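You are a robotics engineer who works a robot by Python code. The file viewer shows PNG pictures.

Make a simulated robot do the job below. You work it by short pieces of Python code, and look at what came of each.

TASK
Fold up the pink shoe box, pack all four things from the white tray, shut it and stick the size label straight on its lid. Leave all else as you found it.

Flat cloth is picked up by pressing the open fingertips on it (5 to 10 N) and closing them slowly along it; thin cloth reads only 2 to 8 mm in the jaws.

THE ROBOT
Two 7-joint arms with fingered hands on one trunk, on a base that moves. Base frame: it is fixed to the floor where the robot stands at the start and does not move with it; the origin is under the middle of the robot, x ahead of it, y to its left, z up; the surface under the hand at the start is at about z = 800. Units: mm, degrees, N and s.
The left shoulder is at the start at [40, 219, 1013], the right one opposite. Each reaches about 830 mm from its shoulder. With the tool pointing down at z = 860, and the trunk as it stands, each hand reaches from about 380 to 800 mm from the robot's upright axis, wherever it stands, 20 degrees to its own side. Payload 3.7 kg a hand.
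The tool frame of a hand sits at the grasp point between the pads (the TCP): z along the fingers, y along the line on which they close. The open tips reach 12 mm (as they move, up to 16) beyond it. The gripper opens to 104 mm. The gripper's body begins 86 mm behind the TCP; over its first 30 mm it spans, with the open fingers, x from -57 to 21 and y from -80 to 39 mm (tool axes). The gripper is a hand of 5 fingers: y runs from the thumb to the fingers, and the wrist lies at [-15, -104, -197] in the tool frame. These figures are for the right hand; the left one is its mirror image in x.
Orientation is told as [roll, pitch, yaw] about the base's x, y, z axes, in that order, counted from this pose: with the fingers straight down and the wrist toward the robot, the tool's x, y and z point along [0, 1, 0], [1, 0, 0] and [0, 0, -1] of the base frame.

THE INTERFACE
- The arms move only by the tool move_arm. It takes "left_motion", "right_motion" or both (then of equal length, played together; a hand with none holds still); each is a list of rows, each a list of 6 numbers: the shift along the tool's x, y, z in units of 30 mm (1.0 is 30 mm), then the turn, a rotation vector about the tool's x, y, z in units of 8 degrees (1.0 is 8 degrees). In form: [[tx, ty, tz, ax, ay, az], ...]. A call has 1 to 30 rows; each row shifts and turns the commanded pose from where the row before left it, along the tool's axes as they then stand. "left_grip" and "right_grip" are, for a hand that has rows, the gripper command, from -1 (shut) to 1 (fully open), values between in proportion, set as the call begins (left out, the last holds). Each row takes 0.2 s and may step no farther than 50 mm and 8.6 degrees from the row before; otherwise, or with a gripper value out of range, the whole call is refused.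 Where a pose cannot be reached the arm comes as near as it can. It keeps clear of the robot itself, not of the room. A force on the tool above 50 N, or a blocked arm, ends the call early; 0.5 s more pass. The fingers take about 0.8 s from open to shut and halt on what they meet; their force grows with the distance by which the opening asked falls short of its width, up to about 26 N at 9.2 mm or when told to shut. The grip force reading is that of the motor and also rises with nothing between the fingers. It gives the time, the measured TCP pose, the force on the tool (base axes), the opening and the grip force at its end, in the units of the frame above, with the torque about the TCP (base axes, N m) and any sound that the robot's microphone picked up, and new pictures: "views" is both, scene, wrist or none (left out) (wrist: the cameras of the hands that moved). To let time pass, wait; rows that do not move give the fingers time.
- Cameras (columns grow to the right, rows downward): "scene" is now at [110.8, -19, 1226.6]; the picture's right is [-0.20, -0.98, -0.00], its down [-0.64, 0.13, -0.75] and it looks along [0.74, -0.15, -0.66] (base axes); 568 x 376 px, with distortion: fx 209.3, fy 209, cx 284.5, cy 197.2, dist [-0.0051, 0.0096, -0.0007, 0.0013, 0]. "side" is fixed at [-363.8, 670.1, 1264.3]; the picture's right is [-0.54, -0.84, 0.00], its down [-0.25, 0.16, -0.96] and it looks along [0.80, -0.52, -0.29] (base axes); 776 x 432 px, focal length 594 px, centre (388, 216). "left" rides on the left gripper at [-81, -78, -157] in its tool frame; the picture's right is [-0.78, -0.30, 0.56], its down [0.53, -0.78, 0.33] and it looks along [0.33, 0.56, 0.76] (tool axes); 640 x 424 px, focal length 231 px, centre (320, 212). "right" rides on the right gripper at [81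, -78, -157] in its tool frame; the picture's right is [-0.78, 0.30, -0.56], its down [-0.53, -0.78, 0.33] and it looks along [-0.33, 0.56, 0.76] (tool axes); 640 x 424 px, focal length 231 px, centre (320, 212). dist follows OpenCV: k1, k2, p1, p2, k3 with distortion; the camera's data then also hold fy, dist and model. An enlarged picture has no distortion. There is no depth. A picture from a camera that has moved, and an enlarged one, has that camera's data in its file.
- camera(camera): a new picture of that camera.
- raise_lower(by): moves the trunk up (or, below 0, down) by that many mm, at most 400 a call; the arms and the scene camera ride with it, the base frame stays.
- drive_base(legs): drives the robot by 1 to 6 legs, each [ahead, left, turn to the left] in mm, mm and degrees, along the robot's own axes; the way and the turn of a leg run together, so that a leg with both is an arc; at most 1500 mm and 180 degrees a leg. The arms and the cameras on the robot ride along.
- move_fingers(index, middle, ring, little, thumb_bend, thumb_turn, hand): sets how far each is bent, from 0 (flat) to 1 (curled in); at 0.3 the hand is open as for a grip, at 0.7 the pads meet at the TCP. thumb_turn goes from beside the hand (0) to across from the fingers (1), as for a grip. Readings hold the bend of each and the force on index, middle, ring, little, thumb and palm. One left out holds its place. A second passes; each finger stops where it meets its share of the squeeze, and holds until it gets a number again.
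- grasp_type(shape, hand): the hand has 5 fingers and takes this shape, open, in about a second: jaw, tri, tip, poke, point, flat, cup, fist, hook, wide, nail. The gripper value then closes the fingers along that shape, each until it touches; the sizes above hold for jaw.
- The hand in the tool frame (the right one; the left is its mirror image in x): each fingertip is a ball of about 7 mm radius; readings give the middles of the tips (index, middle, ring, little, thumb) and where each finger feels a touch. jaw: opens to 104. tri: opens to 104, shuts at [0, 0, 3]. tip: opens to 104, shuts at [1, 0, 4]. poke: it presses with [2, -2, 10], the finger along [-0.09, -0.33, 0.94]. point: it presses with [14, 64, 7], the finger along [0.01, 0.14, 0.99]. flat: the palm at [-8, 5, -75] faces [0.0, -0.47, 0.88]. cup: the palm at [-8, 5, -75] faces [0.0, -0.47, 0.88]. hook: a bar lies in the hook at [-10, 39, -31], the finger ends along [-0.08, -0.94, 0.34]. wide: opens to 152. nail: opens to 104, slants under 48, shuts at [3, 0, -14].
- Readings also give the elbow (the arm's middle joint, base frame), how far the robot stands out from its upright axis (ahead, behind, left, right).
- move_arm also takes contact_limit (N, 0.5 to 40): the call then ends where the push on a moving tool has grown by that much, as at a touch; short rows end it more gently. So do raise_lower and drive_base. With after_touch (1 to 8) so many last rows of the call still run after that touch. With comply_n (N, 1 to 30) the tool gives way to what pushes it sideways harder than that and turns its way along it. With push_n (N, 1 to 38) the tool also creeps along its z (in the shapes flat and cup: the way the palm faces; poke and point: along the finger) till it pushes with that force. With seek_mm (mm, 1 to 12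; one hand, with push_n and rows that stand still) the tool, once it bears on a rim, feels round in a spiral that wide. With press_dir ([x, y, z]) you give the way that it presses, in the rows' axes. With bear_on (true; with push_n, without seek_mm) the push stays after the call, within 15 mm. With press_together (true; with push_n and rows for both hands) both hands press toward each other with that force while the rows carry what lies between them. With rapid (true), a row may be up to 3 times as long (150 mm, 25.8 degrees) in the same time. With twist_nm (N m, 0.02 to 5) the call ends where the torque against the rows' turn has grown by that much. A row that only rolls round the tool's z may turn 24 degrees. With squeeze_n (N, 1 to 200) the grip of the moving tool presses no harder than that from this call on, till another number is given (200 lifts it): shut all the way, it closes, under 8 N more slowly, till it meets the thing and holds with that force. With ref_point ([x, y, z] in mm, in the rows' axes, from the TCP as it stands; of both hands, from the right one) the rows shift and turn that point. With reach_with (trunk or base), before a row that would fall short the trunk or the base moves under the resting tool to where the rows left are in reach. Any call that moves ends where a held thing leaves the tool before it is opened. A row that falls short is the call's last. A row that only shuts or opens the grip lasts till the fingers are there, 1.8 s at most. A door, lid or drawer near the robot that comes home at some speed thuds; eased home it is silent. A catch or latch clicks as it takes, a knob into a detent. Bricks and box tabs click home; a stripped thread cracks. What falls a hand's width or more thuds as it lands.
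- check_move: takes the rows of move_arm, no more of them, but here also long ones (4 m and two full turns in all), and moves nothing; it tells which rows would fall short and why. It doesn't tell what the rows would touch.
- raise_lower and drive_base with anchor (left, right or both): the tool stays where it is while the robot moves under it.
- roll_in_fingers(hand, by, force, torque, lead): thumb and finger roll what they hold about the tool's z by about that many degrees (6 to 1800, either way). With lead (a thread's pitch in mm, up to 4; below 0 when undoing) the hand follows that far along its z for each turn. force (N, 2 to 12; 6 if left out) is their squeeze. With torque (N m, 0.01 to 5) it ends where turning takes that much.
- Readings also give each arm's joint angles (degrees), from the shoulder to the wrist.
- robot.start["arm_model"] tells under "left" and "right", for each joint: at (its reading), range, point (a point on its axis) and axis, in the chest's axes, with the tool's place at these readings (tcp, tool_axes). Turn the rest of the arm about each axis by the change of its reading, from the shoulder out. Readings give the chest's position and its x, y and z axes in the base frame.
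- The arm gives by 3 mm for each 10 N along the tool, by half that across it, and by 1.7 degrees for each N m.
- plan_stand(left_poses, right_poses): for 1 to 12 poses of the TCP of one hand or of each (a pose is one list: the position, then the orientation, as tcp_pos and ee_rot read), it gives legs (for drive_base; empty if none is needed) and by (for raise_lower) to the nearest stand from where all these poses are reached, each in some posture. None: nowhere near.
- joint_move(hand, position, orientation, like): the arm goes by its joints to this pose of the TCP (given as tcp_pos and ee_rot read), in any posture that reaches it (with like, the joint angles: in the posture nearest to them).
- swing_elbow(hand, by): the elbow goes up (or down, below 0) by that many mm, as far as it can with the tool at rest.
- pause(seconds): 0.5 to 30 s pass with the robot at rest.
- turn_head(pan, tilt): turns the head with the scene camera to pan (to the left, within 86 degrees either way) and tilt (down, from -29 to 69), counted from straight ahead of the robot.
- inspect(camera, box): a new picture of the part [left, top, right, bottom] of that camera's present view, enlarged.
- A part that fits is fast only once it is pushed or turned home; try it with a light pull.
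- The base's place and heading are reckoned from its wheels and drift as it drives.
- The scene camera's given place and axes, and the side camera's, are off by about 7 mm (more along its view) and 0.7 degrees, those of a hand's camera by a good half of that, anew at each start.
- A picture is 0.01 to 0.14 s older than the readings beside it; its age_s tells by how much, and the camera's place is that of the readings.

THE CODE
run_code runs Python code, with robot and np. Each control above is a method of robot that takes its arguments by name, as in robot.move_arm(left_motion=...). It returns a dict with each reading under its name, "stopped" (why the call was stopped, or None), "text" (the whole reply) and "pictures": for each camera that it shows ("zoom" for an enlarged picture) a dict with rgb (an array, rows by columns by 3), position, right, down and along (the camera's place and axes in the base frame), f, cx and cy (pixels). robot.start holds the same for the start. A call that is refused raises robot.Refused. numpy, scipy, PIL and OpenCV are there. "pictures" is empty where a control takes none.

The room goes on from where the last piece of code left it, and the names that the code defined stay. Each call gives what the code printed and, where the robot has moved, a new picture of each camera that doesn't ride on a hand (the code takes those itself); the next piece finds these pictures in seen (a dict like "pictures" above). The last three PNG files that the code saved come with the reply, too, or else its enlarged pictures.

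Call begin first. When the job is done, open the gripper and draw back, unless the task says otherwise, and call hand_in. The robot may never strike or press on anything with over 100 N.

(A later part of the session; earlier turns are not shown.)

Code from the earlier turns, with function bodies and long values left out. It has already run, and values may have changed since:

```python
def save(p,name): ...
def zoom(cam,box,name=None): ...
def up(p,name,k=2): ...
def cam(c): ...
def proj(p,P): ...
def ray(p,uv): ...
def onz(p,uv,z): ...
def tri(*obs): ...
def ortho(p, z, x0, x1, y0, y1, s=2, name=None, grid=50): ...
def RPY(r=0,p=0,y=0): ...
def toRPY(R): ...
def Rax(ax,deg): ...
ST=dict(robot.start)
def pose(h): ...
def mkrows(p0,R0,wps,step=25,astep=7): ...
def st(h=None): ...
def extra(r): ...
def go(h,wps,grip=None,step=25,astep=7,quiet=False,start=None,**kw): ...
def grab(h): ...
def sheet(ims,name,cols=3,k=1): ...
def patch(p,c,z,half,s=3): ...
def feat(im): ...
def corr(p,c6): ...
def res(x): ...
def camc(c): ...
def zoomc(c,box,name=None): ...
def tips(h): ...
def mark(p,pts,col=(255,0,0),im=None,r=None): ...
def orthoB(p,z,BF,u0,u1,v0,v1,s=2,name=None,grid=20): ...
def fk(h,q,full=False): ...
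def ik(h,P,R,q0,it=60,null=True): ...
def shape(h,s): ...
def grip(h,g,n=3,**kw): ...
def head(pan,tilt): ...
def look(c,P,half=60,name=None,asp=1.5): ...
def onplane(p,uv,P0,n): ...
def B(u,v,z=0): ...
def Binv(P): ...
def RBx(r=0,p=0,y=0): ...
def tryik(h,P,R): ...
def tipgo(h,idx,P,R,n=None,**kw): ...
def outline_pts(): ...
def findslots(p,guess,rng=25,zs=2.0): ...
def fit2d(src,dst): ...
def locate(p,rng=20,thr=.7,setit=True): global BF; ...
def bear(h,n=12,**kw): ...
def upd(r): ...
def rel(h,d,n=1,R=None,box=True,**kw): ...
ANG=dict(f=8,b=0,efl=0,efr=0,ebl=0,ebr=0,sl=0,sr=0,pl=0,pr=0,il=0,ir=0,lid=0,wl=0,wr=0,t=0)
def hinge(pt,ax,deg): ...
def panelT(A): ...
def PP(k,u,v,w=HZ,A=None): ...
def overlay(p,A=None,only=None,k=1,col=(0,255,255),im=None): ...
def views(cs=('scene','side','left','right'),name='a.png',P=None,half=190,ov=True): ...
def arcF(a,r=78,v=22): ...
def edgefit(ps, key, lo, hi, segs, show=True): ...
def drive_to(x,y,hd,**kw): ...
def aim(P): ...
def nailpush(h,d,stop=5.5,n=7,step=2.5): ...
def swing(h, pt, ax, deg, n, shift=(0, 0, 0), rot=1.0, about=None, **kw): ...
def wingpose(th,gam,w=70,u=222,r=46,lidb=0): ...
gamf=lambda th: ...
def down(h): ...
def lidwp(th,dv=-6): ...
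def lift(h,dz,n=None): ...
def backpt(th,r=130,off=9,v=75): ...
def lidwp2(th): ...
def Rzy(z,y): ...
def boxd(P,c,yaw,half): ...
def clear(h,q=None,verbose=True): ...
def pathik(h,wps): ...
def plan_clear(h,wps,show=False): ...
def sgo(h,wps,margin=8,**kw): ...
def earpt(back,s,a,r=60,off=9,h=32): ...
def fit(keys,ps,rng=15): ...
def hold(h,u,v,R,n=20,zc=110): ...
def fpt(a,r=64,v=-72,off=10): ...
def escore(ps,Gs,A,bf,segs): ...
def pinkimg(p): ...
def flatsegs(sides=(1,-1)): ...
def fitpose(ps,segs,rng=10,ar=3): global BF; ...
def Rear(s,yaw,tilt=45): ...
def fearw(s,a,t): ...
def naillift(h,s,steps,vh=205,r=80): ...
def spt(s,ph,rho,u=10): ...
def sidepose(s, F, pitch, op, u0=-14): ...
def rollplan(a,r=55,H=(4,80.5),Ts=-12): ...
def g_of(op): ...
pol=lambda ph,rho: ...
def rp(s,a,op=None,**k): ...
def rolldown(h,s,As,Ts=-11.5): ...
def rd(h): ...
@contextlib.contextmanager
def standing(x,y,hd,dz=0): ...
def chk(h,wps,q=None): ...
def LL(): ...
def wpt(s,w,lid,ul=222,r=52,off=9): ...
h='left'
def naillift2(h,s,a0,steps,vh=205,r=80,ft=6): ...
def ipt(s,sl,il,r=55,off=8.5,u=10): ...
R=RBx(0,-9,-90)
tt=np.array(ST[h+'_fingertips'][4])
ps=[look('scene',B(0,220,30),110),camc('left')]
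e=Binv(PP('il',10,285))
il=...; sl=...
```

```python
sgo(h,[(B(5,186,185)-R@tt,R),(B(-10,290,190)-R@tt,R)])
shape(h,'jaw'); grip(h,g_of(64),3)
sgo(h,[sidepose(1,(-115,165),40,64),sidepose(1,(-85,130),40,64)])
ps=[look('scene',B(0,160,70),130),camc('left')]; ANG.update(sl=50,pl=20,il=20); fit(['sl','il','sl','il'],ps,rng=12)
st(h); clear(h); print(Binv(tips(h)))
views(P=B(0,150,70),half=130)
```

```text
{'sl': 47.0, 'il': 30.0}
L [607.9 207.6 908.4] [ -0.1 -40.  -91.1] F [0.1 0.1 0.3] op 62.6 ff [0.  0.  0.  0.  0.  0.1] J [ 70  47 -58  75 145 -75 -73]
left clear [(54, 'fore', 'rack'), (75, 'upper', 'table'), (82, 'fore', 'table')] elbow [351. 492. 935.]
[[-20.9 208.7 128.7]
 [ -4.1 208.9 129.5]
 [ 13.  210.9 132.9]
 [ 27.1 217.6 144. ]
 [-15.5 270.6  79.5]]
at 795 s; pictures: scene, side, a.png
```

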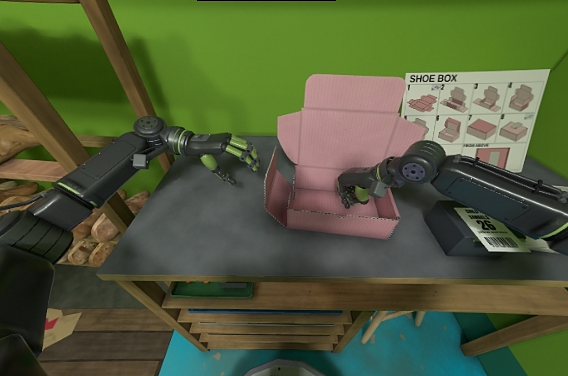

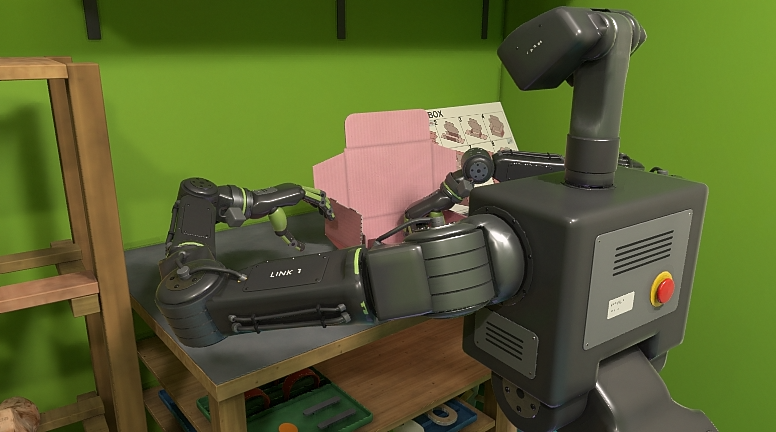

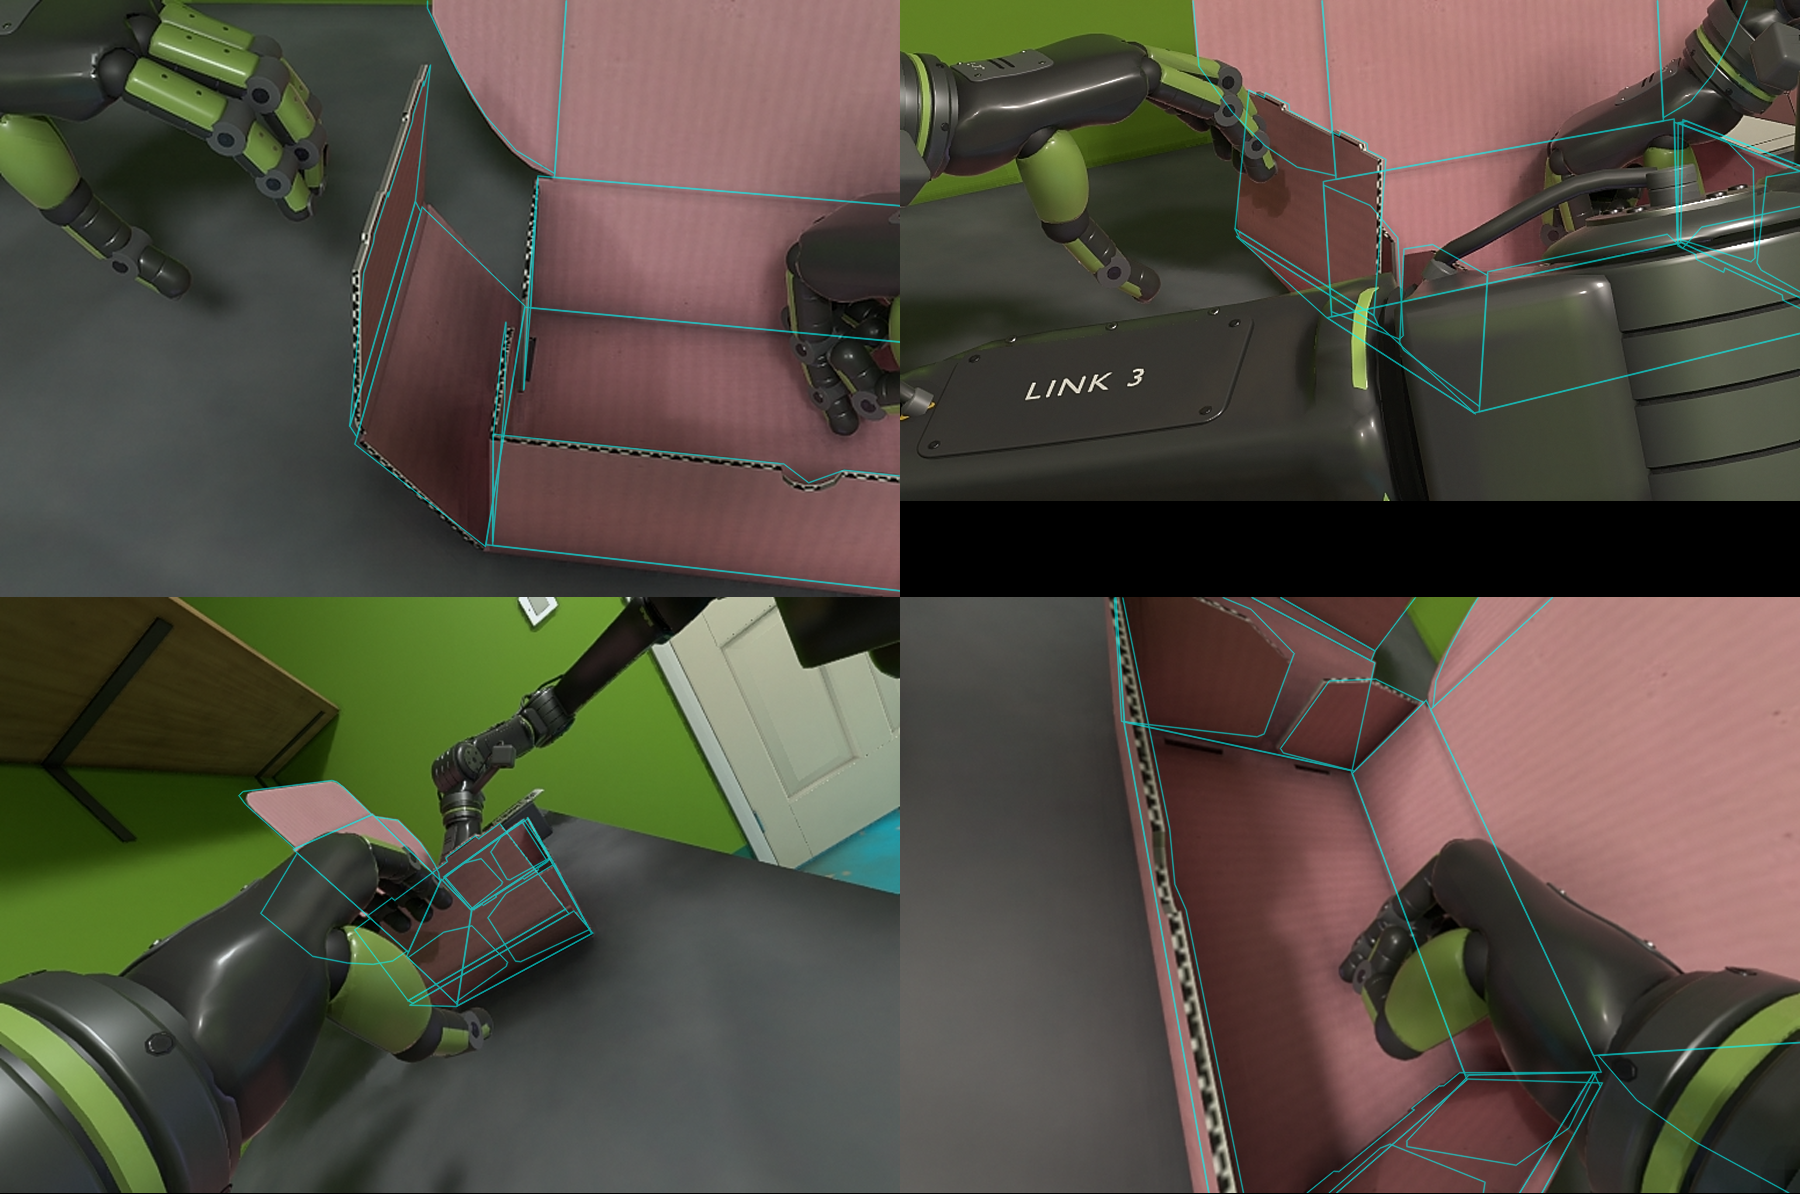

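```python
for F,pt in (((-62,122),42),((-42,127),44),((-20,130),47),((0,130),50),((16,128),52)):
    r=sgo(h,sidepose(1,F,pt,64)+(2,),contact_limit=7); t=Binv(tips(h)); print(F,t[1],t[4],ST[h+'_force'],ST[h+'_finger forces'])
    if r['stopped']: break
for a in (40,50,60):
    r=sgo(h,rp(1,a,op=63,Ts=-13)+(2,),contact_limit=7); t=Binv(tips(h)); print(a,t[1],t[4],ST[h+'_force'],ST[h+'_finger forces'])
    if r['stopped']: break
ANG.update(sl=85,pl=35,il=35)
views(P=B(0,120,70),half=110,ov=False)
```

```text
(-62, 122) [ -2.5 184.2 121.8] [-13.7 243.7  69.2] [-0.4, 0.7, 0.0] [0.0, 0.1, 0.0, 0.1, 0.1, 0.0]
(-42, 127) [ -0.9 165.1 126.9] [-12.2 223.6  73.2] [-0.5, -0.3, 0.0] [0.4, 0.0, 0.0, 0.0, 0.0, 0.1]
(-20, 130) [ -3.7 143.5 131.7] [-14.9 198.3  74.2] [0.5, 1.5, 0.1] [0.5, 0.0, 0.0, 0.0, 0.0, 0.0]
(0, 130) [ -1.7 122.5 131. ] [-13.5 174.5  71. ] [-0.7, -0.1, 0.0] [0.0, 0.7, 0.0, 0.1, 0.0, 0.0]
(16, 128) [ -4.7 106.1 126.1] [-15.7 157.7  66. ] [0.1, 0.9, 1.0] [0.0, 0.6, 0.1, 0.1, 0.0, 0.0]
   near (10, 'upper', 'table')
40 [ -2.   91.3 128.7] [-12.7 139.6  65.6] [-0.2, 0.6, 0.7] [0.0, 0.7, 0.0, 0.1, 0.0, 0.0]
50 [ -2.9  77.6 123.2] [-14.2 134.2  66. ] [0.5, 0.3, 1.2] [0.0, 0.7, 0.0, 0.0, 0.0, 0.0]
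60 [ -3.7  77.6 117.3] [-14.7 139.6  66.2] [-0.3, 0.7, 1.9] [0.1, 1.4, 0.0, 0.0, 0.0, 0.0]
at 805 s; pictures: scene, side, a.png
```

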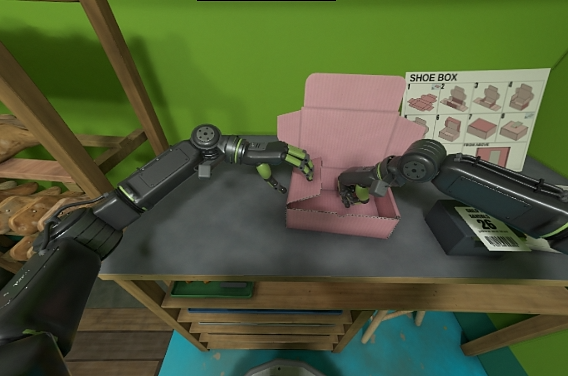

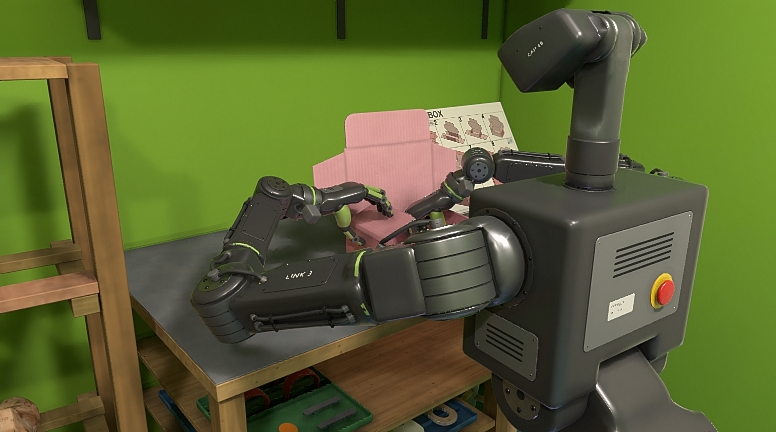

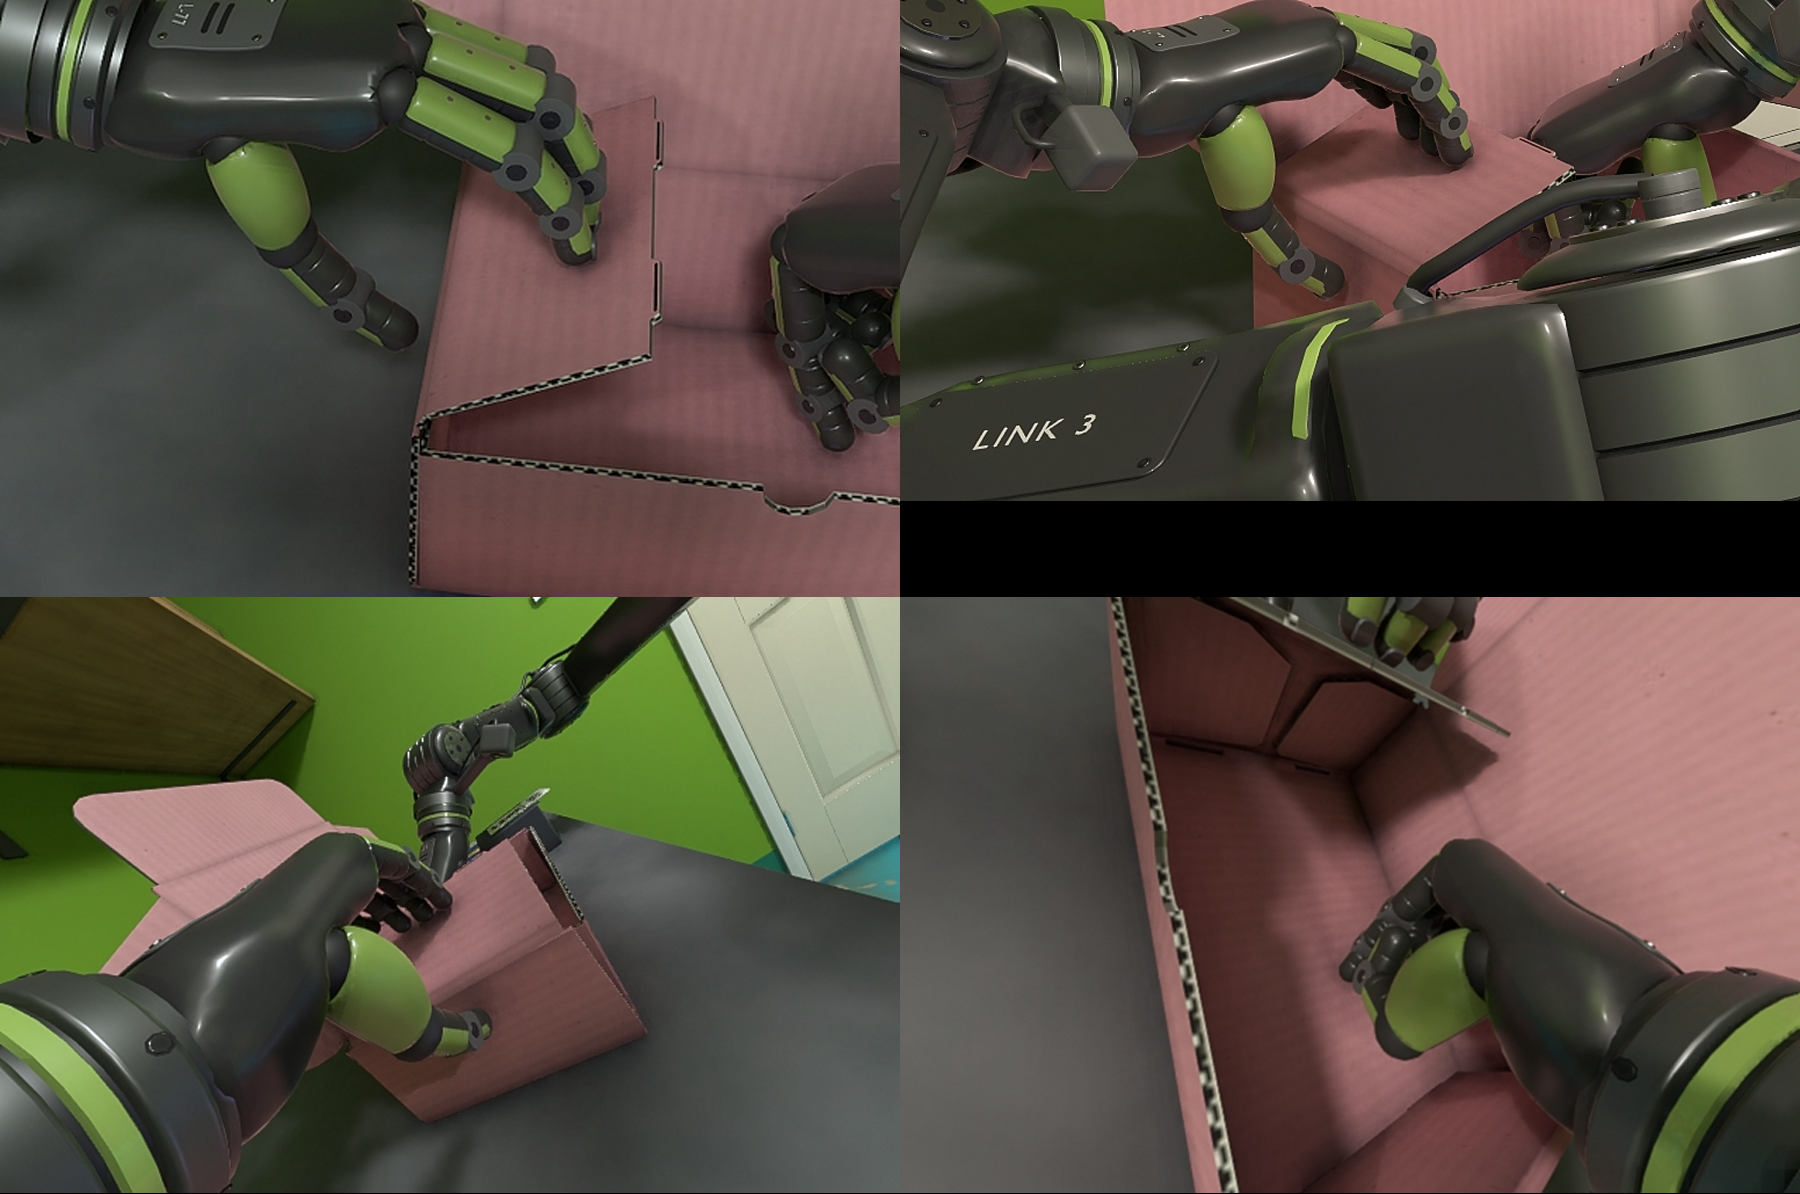

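```python
r=upd(robot.swing_elbow(hand='left',by=70)); extra(r); clear(h); st(h)
for a in (70,80,90,98,105):
    r=sgo(h,rp(1,a,op=61,Ts=-13)+(2,),grip=g_of(61),contact_limit=7); t=Binv(tips(h)); print(a,t[1],t[4],ST[h+'_force'],ST[h+'_finger forces'])
    if r['stopped'] and 'held' not in r['text']: break
else:
    ok=rolldown(h,1,[116,127,137,146,154,162]); print(ok)
views(P=B(0,100,50),half=100,ov=False)
```

```text
left clear [(116, 'wrist', 'table'), (117, 'fore', 'rack'), (118, 'upper', 'table')] elbow [390. 459. 981.]
L [605.6  76.6 894.7] [  0.  -40.  -91.4] F [-0.4  0.1  1.4] op 62.3 ff [0.  1.1 0.1 0.1 0.1 0. ] J [ 84  40 -85  82 158 -52 -80]
70 [ -2.6  70.9 106.5] [-13.9 135.4  66.4] [-0.5, 1.2, 1.9] [0.1, 1.7, 0.1, 0.0, 0.0, 0.0]
80 [-1.4 64.7 98.1] [-12.6 134.2  64.9] [0.9, 0.6, 1.0] [0.0, 1.9, 0.1, 0.0, 0.0, 0.1]
90 [-3.6 61.7 88.5] [-15.3 136.5  61.6] [0.0, 0.3, 2.2] [0.0, 1.9, 0.0, 0.0, 0.0, 0.0]
98 [-2.7 64.6 82.1] [-14.3 138.4  61.3] [-1.1, -1.1, 1.8] [0.0, 2.0, 0.1, 0.1, 0.0, 0.0]
105 [-2.7 62.6 75.2] [-12.8 137.1  58.3] [0.2, -0.4, 2.5] [0.0, 1.9, 0.0, 0.0, 0.0, 0.0]
116 54 54.6 [-4.1 64.9 64.6] [-15.9 134.8  53.1] [0.0, -0.5, 1.7] [0.1, 1.5, 0.1, 0.1, 0.0, 0.0]
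127 49 49.7 [-2.7 69.2 52.9] [-13.8 134.4  48.5] [0.1, -1.0, 1.2] [0.4, 0.8, 0.0, 0.0, 0.1, 0.1]
137 44 38.1 [-1.4 78.4 45.1] [-13.  131.5  44.6] [-0.6, 0.4, 1.0] [0.5, 0.5, 0.6, 0.1, 2.1, 0.1]
146 38 39.0 [-4.4 79.3 41.8] [-15.8 133.5  42.5] [-1.0, -1.0, 0.1] [0.7, 0.3, 0.7, 0.1, 1.2, 0.0]
  >> stopped in row 3 (left hand): the held thing left the tool; the commanded pose is now the measured one
154 32 28.7 [-2.8 88.8 35. ] [-14.1 131.2  35.5] [0.0, 0.7, 0.7] [1.3, 0.1, 0.0, 0.1, 1.7, 0.0]
  >> stopped in row 3 (left hand): the held thing left the tool; the commanded pose is now the measured one
L [605.   76.4 839.2] [ -0.3   0.  -91.5] F [-0.8 -0.2  0.5] op 33.2 ff [0.2 0.9 0.  0.  0.  0.1] J [ 100   27 -100   81  127  -60  -48]
   err [ 1.7  3.5 -3.4] 0.4
162 25 21.0 [-3.5 95.9 30.7] [-14.4 132.   32.6] [0.9, -0.4, 1.0] [0.8, 0.2, 0.3, 0.1, 0.2, 0.0]
True
at 826 s; pictures: scene, side, a.png
```

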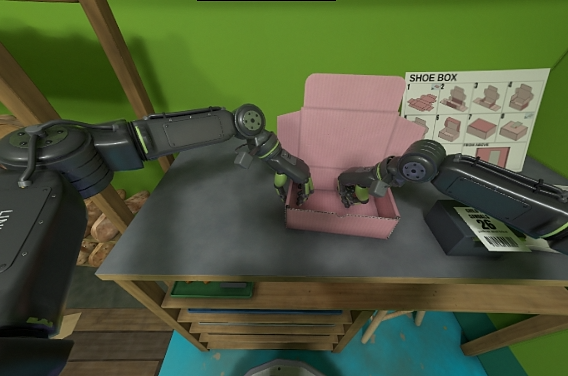

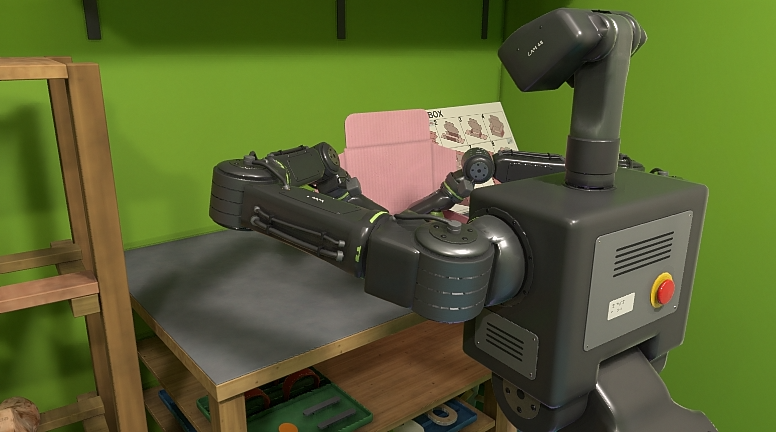

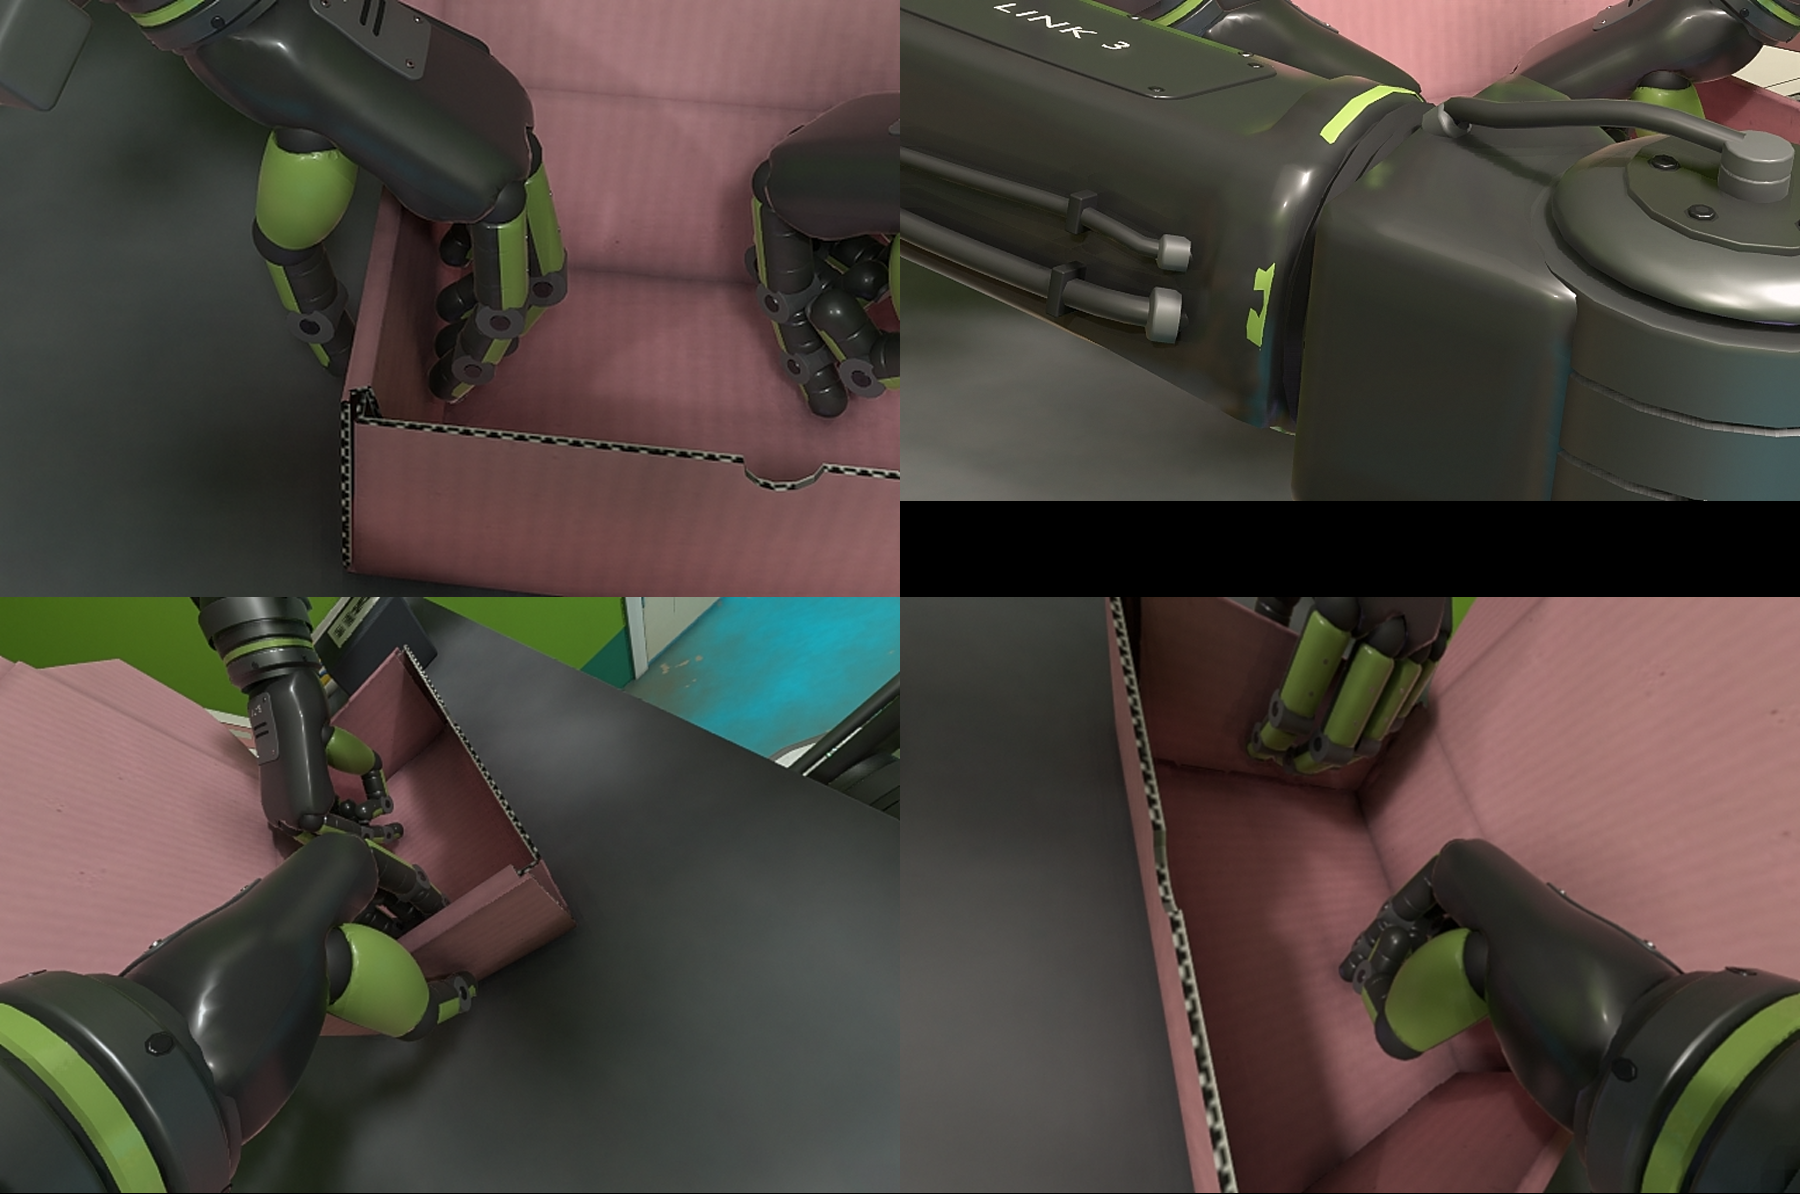

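```python
R=RBx(0,0,-90)
go(h,(B(-14,115,37),R,3),grip=g_of(14),quiet=True); rd(h)
go(h,(B(-14,118,38),R,3),grip=g_of(4),quiet=True); rd(h)
for dz in (39.5,41,42.5,44):
    r=go(h,(B(-14,119,dz),R,3),grip=-1,quiet=True); rd(h)
    t=np.array(ST[h+'_fingertips'])
    if t[1][1]-t[4][1]<19.8: break
a=look('right',B(0,116,5),60); c=look('scene',B(-70,118,70),30); sheet([a,c],'a.png',2)
```

```text
L [608.   84.8 835.1] [  0.1   0.3 -91.1] F [ 1.   3.1 -3.3] op 14.6 ff [1.5 0.  0.  0.  4.4 0. ] J [ 100   28 -100   82  126  -59  -48]
   err [-1.3 -3.5  2.9] 0.3
14.6 [ -2.1 105.7  32.1] [-13.4 129.6  33.6] [1.0, 3.1, -3.3] [1.5, 0.0, 0.0, 0.0, 4.4, 0.0]
8.6 [ -3.6 109.5  34.4] [-14.6 128.4  34.5] [-0.8, 3.8, -6.8] [8.9, 3.2, 0.3, 0.4, 17.1, 0.0]
5.3 [ -4.6 109.7  36.7] [-13.8 128.5  38. ] [-1.7, 1.9, -8.3] [10.5, 5.1, 1.6, 2.6, 21.9, 0.1]
at 830 s; pictures: scene, side, a.png
```

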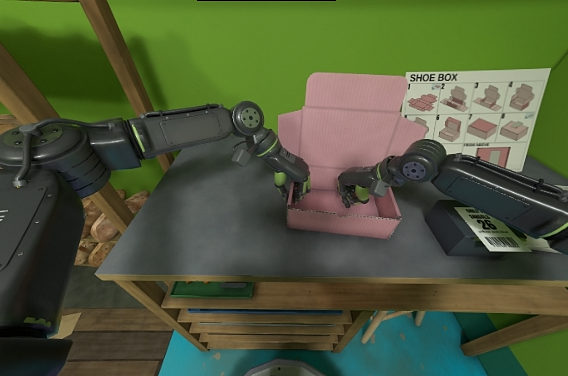

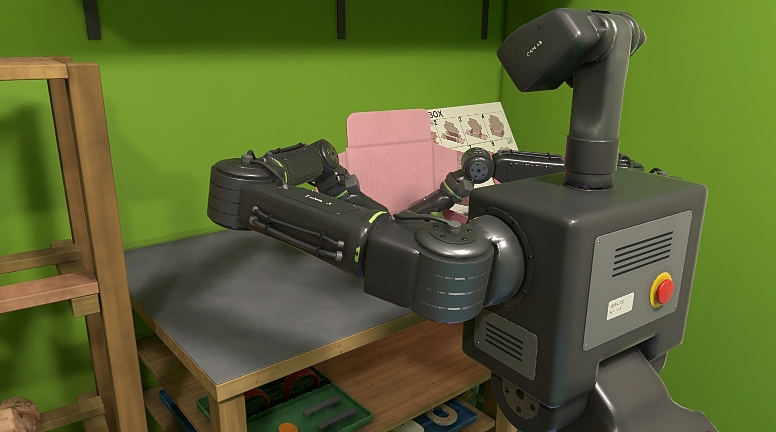

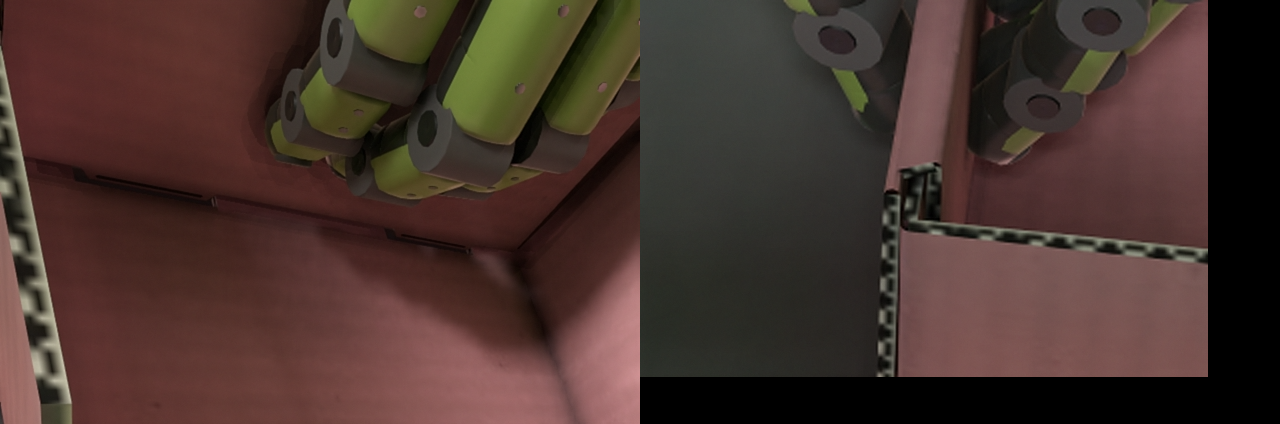

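```python
go(h,(B(-14,119,34),R,3),quiet=True); rd(h)
go(h,(B(-14,119,31),R,3),quiet=True); rd(h)
for op in (4,8,12,16,24):
    r=grip(h,g_of(op),3); rd(h)
a=look('right',B(-41,116,3),22); b=look('right',B(41,116,3),22); c=look('scene',B(-70,118,70),30); d=look('left',B(-70,120,70),35)
sheet([a,b,c,d],'a.png',2)
```

```text
5.2 [ -4.6 109.1  34.6] [-13.9 127.9  35.9] [-2.3, 1.9, -4.5] [10.9, 5.4, 1.7, 2.5, 22.2, 0.0]
L [605.7  83.6 837.8] [  0.3   0.  -91.1] F [-2.1 -0.3  7. ] op 5.5 ff [11.8  7.1  2.3  3.1 24.2  0. ] J [100  28 -99  82 126 -60 -48]
   err [ 1.1  1.7 -5.8] 0.3
5.5 [ -3.9 108.7  34.6] [-14.6 127.6  35.2] [-2.1, -0.3, 7.0] [11.8, 7.1, 2.3, 3.1, 24.2, 0.0]
7.7 [ -3.9 108.5  34.9] [-15.2 128.1  34.8] [-0.7, 0.1, 1.3] [3.7, 2.1, 1.0, 0.7, 7.8, 0.0]
8.4 [ -3.9 106.8  33.7] [-15.1 128.2  34.6] [0.1, -0.9, 0.4] [1.0, 0.4, 1.4, 0.8, 3.5, 0.0]
10.8 [ -3.7 104.6  32.3] [-14.6 129.5  34.2] [-0.2, -1.2, 0.7] [0.6, 0.3, 0.6, 0.0, 0.3, 0.0]
15.4 [ -4.4 103.4  32.4] [-14.9 132.3  34.2] [-0.2, -0.8, 0.0] [0.4, 0.6, 0.3, 0.0, 0.1, 0.0]
25.1 [-4.1 96.9 32.7] [-15.7 137.   34.2] [-0.6, -1.4, -0.4] [0.6, 0.6, 0.0, 0.0, 0.0, 0.1]
at 839 s; pictures: scene, side, a.png
```

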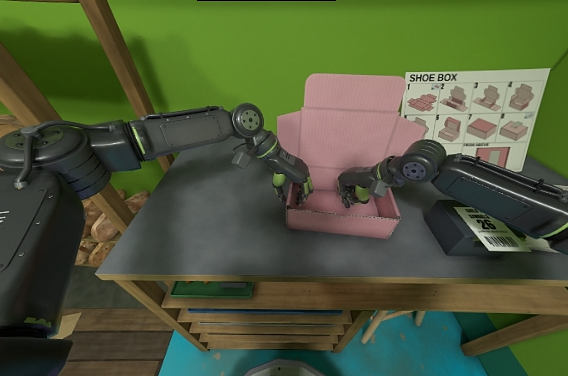

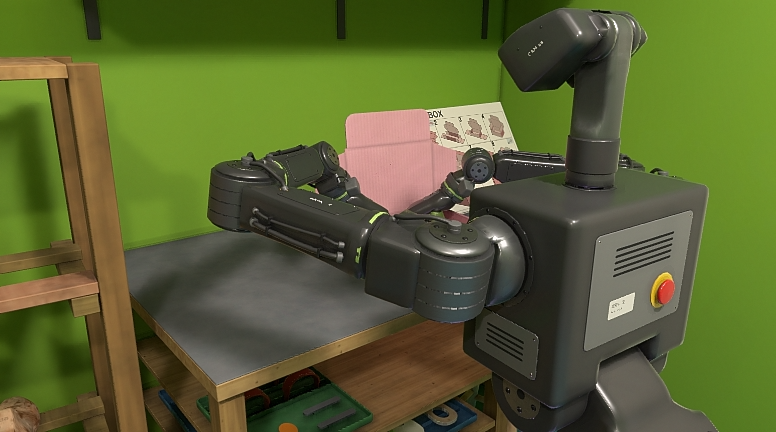

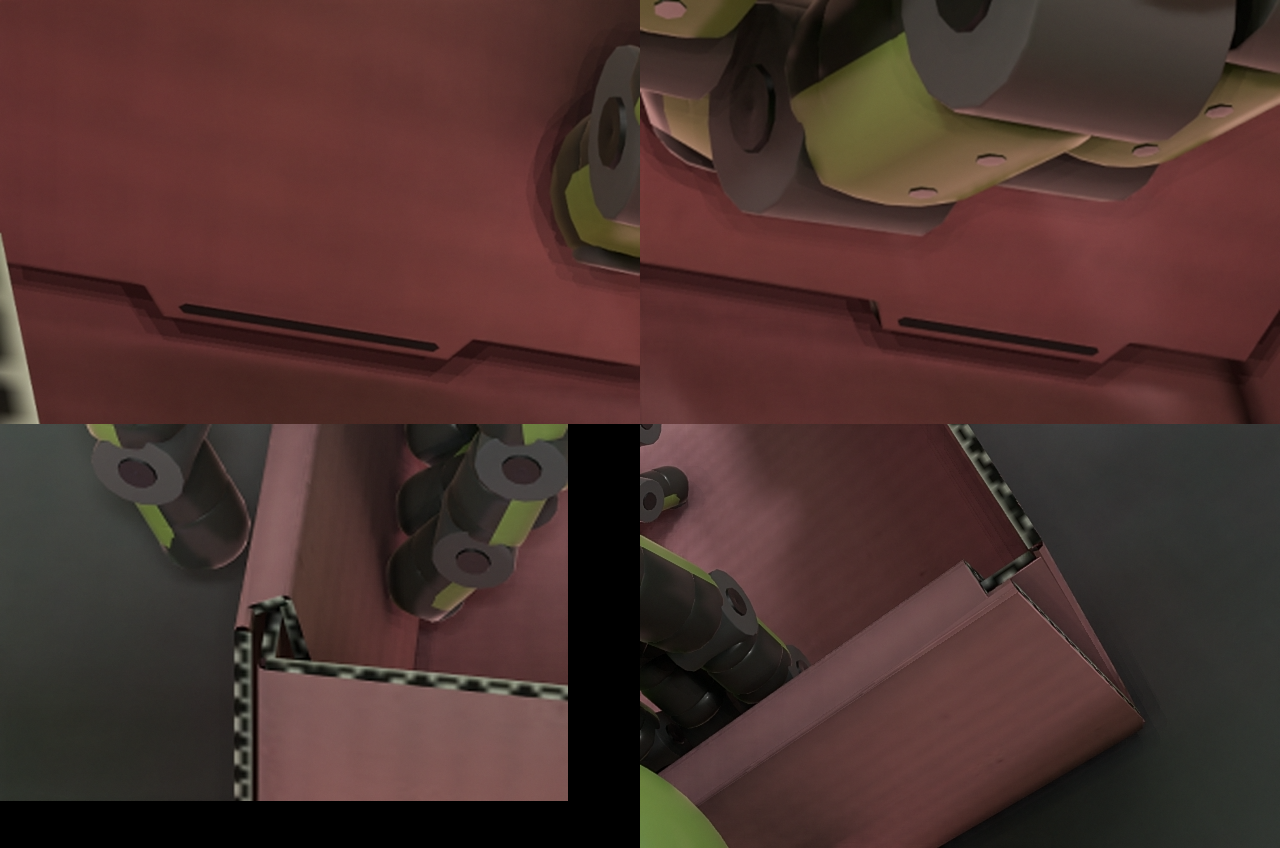

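```python
h='left'; R=RBx(0,0,-90)
go(h,(B(8,118,34),R,4),quiet=True); rd(h)
grip(h,g_of(12),2); grip(h,g_of(5),3); rd(h)
h='right'; lift(h,150)
Rp=RBx(0,-30,25); tr=np.array([1.5,1.3,3.2])
pathik(h,[(B(-60,30,160)-Rp@tr,Rp),(B(-58,116,130)-Rp@tr,Rp),(B(-58,116,92)-Rp@tr,Rp)])
print(Binv(pose('left')[0]+pose('left')[1]@np.array([-81,-78,-157])), Binv(fk('left',ST['left_joint angles'],True)[2][[3,5]]))
```

```text
L [630.8  86.4 831. ] [  0.   -0.2 -90.6] F [ 0.2 -1.   0.1] op 25.1 ff [0.4 0.7 0.2 0.  0.  0. ] J [ 97  26 -98  74 126 -62 -52]
   err [-2.  -2.5  4. ] 0.6
25.1 [ 20.6 101.6  26. ] [  9.1 140.7  27.3] [0.2, -1.0, 0.1] [0.4, 0.7, 0.2, 0.0, 0.0, 0.0]
10.2 [ 20.6 108.4  26.7] [  9.7 128.8  28.9] [0.0, -1.4, 0.5] [9.4, 2.8, 1.7, 1.1, 14.3, 0.0]
R [639.3 -65.5 816.8] [-0.2 -3.1 48.2] F [ 0.  -0.1  0.1] op 0.2 ff [0.  0.1 0.  0.  0.  0. ] J [ 83  48 -80 102  81 -57   9]
   err [ 0.3  0.8 14.5] 0.3
[ 93.  46. -76. 138.  40. -76.  74.] 0.0 0.0 elb [ 394. -384. 1030.] wr [-227.  -66.  281.] cam [-228.   39.  259.] (121, 'upper', 'disp')
[ 91.  28. -82. 130.  30. -84.  81.] 0.0 0.0 elb [ 450. -295. 1019.] wr [-225.   20.  251.] cam [-226.  125.  229.] (86, 'upper', 'disp')
[ 86.  28. -86. 131.  23. -83.  83.] 0.0 0.0 elb [ 449. -297.  995.] wr [-225.   20.  213.] cam [-226.  125.  191.] (63, 'upper', 'disp')
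[-72.6 196.8 186.5] [[-196.1  422.2  241.2]
 [  21.7  226.1  227. ]]
at 846 s; pictures: scene, side
```

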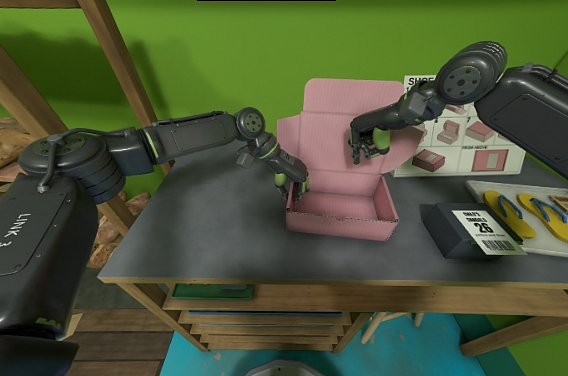

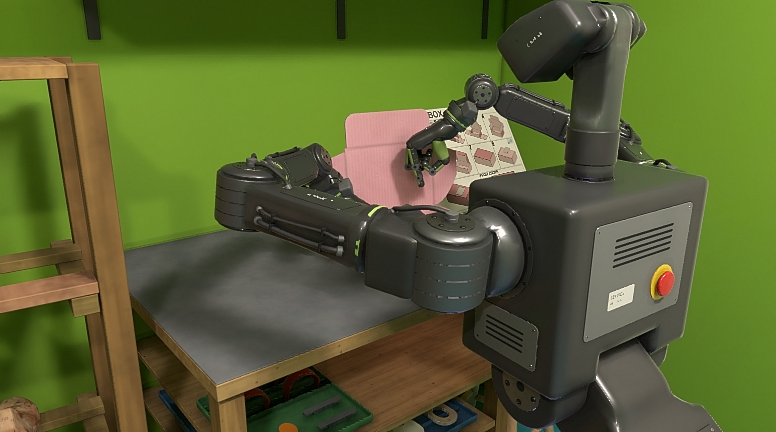

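```python
Rp=RBx(0,-28,28)
sgo(h,[(B(-58,20,160)-Rp@tr,Rp),(B(-58,116,130)-Rp@tr,Rp),(B(-58,116,104)-Rp@tr,Rp)],contact_limit=5); st(); print(Binv(tips(h))[0])
a=look('right',B(-58,116,85),35); b=look('left',B(-58,116,85),35); c=look('scene',B(-58,116,85),70); d=look('side',B(-58,116,85),100)
sheet([a,b,c,d],'a.png',2)
```

```text
L [631.8  87.3 829.7] [ -0.1   0.  -90.1] F [0.3 1.3 3. ] op 9.0 ff [ 7.6  1.3  0.8  0.1 10.5  0. ] J [ 98  26 -99  75 126 -61 -52]
R [562.3  80.3 906.1] [  0.  -27.9  26.6] F [ 0.2 -0.4 -0.9] op 0.2 ff [0.1 0.1 0.  0.  0.1 0. ] J [ 89  29 -84 130  30 -80  79]
[-58.3 117.4 102.6]
at 856 s; pictures: scene, side, a.png
```

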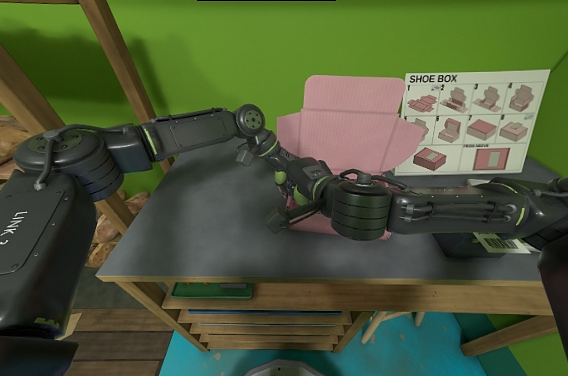

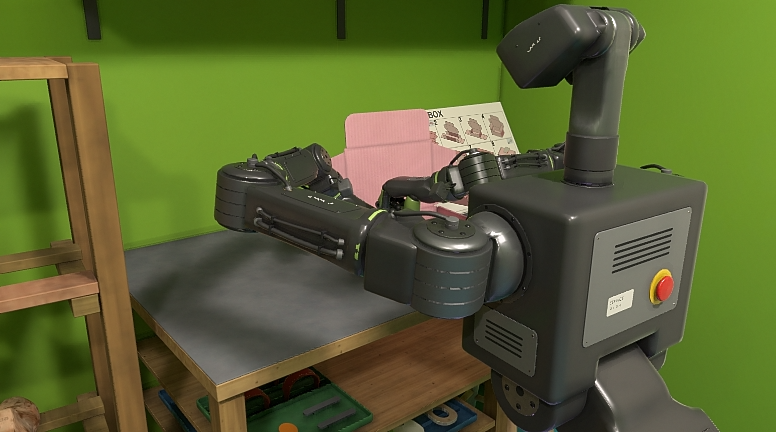

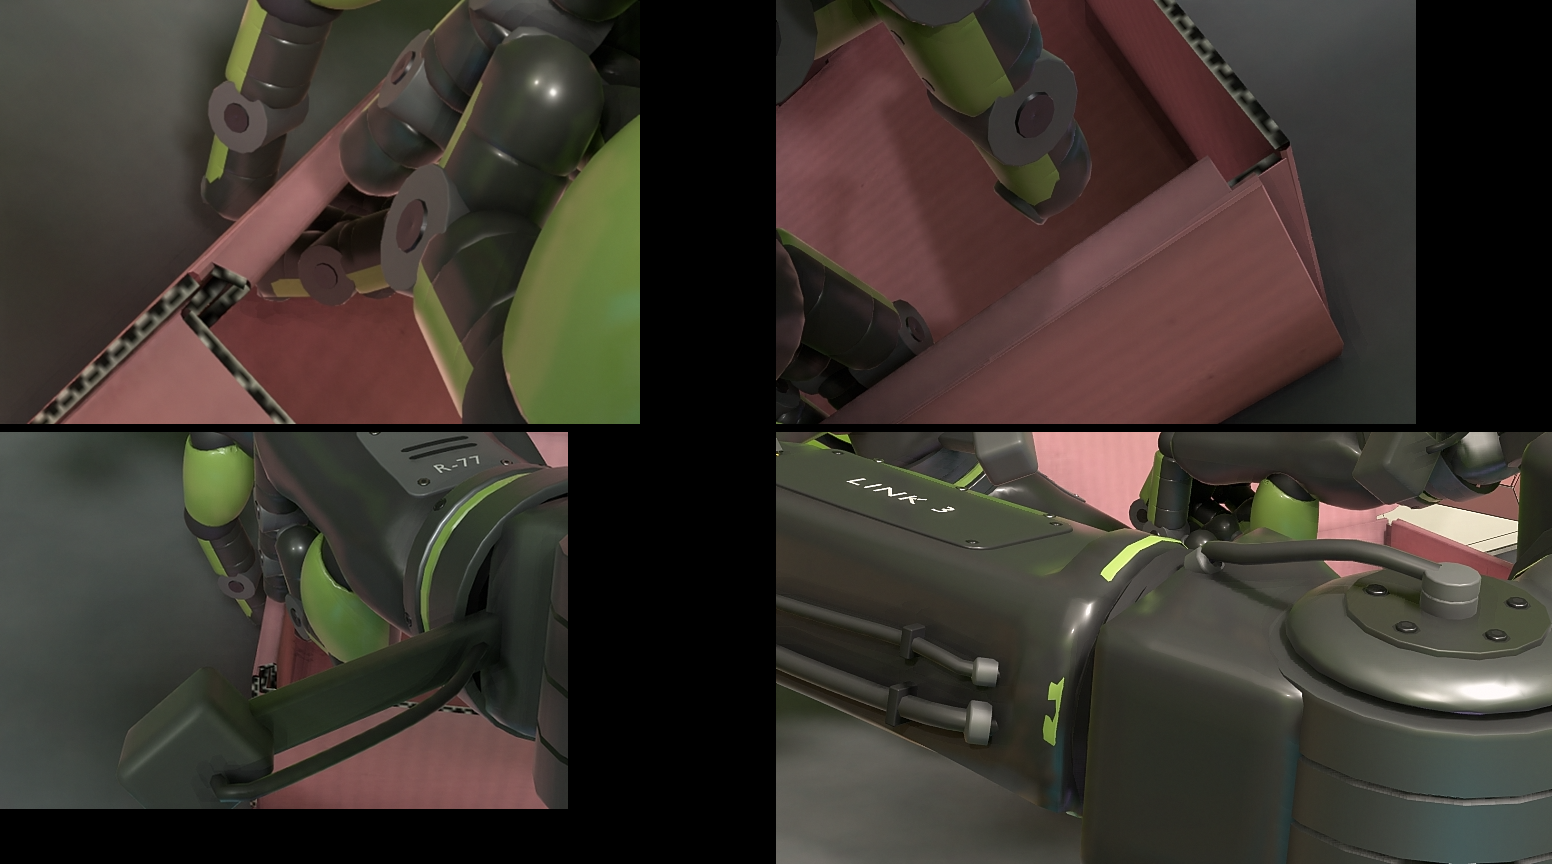

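```python
def tch(h,i=0):
    if not ST[h+'_touch'] or not isinstance(ST[h+'_touch'][i],list): return None
    p,R=pose(h); return Binv(p+R@np.array(ST[h+'_touch'][i]))
go(h,(B(-58,116,84)-Rp@tr,Rp,10),contact_limit=3,quiet=True); print(Binv(tips(h))[0],tch(h),ST[h+'_force'],ST[h+'_finger forces'])
def press(h,n,rows=5,**kw):
    r=upd(robot.move_arm(**{h+'_motion':[[0]*6]*rows},push_n=n,press_dir=down(h),**kw)); extra(r); print(n,Binv(tips(h))[0],tch(h),ST[h+'_force'],ST[h+'_finger forces']); return r
press(h,7)
a=look('right',B(-58,116,85),35); b=look('left',B(-58,116,85),35); sheet([a,b],'a.png',2)
```

```text
>> stopped in row 10 (right hand): the force on the tool changed by as much as was asked; the commanded pose now lies on the row's line, as far along as the tool got
R [560.4  79.3 892.1] [  0.  -28.1  26.5] F [-0.3 -0.1  1.2] op 0.2 ff [1.3 0.  0.  0.  0.  0. ] J [ 87  30 -85 131  27 -80  80]
   err [ 0.7  1.4 -4.9] 0.3
[-59.4 114.9  88.2] [-60.8 116.2  83.6] [-0.3, -0.1, 1.2] [1.3, 0.0, 0.0, 0.0, 0.0, 0.0]
7 [-60.1 115.3  86.5] [-59.7 116.7  82.4] [0.3, -1.2, 5.7] [6.1, 0.1, 0.0, 0.0, 0.0, 0.0]
at 860 s; pictures: scene, side, a.png
```

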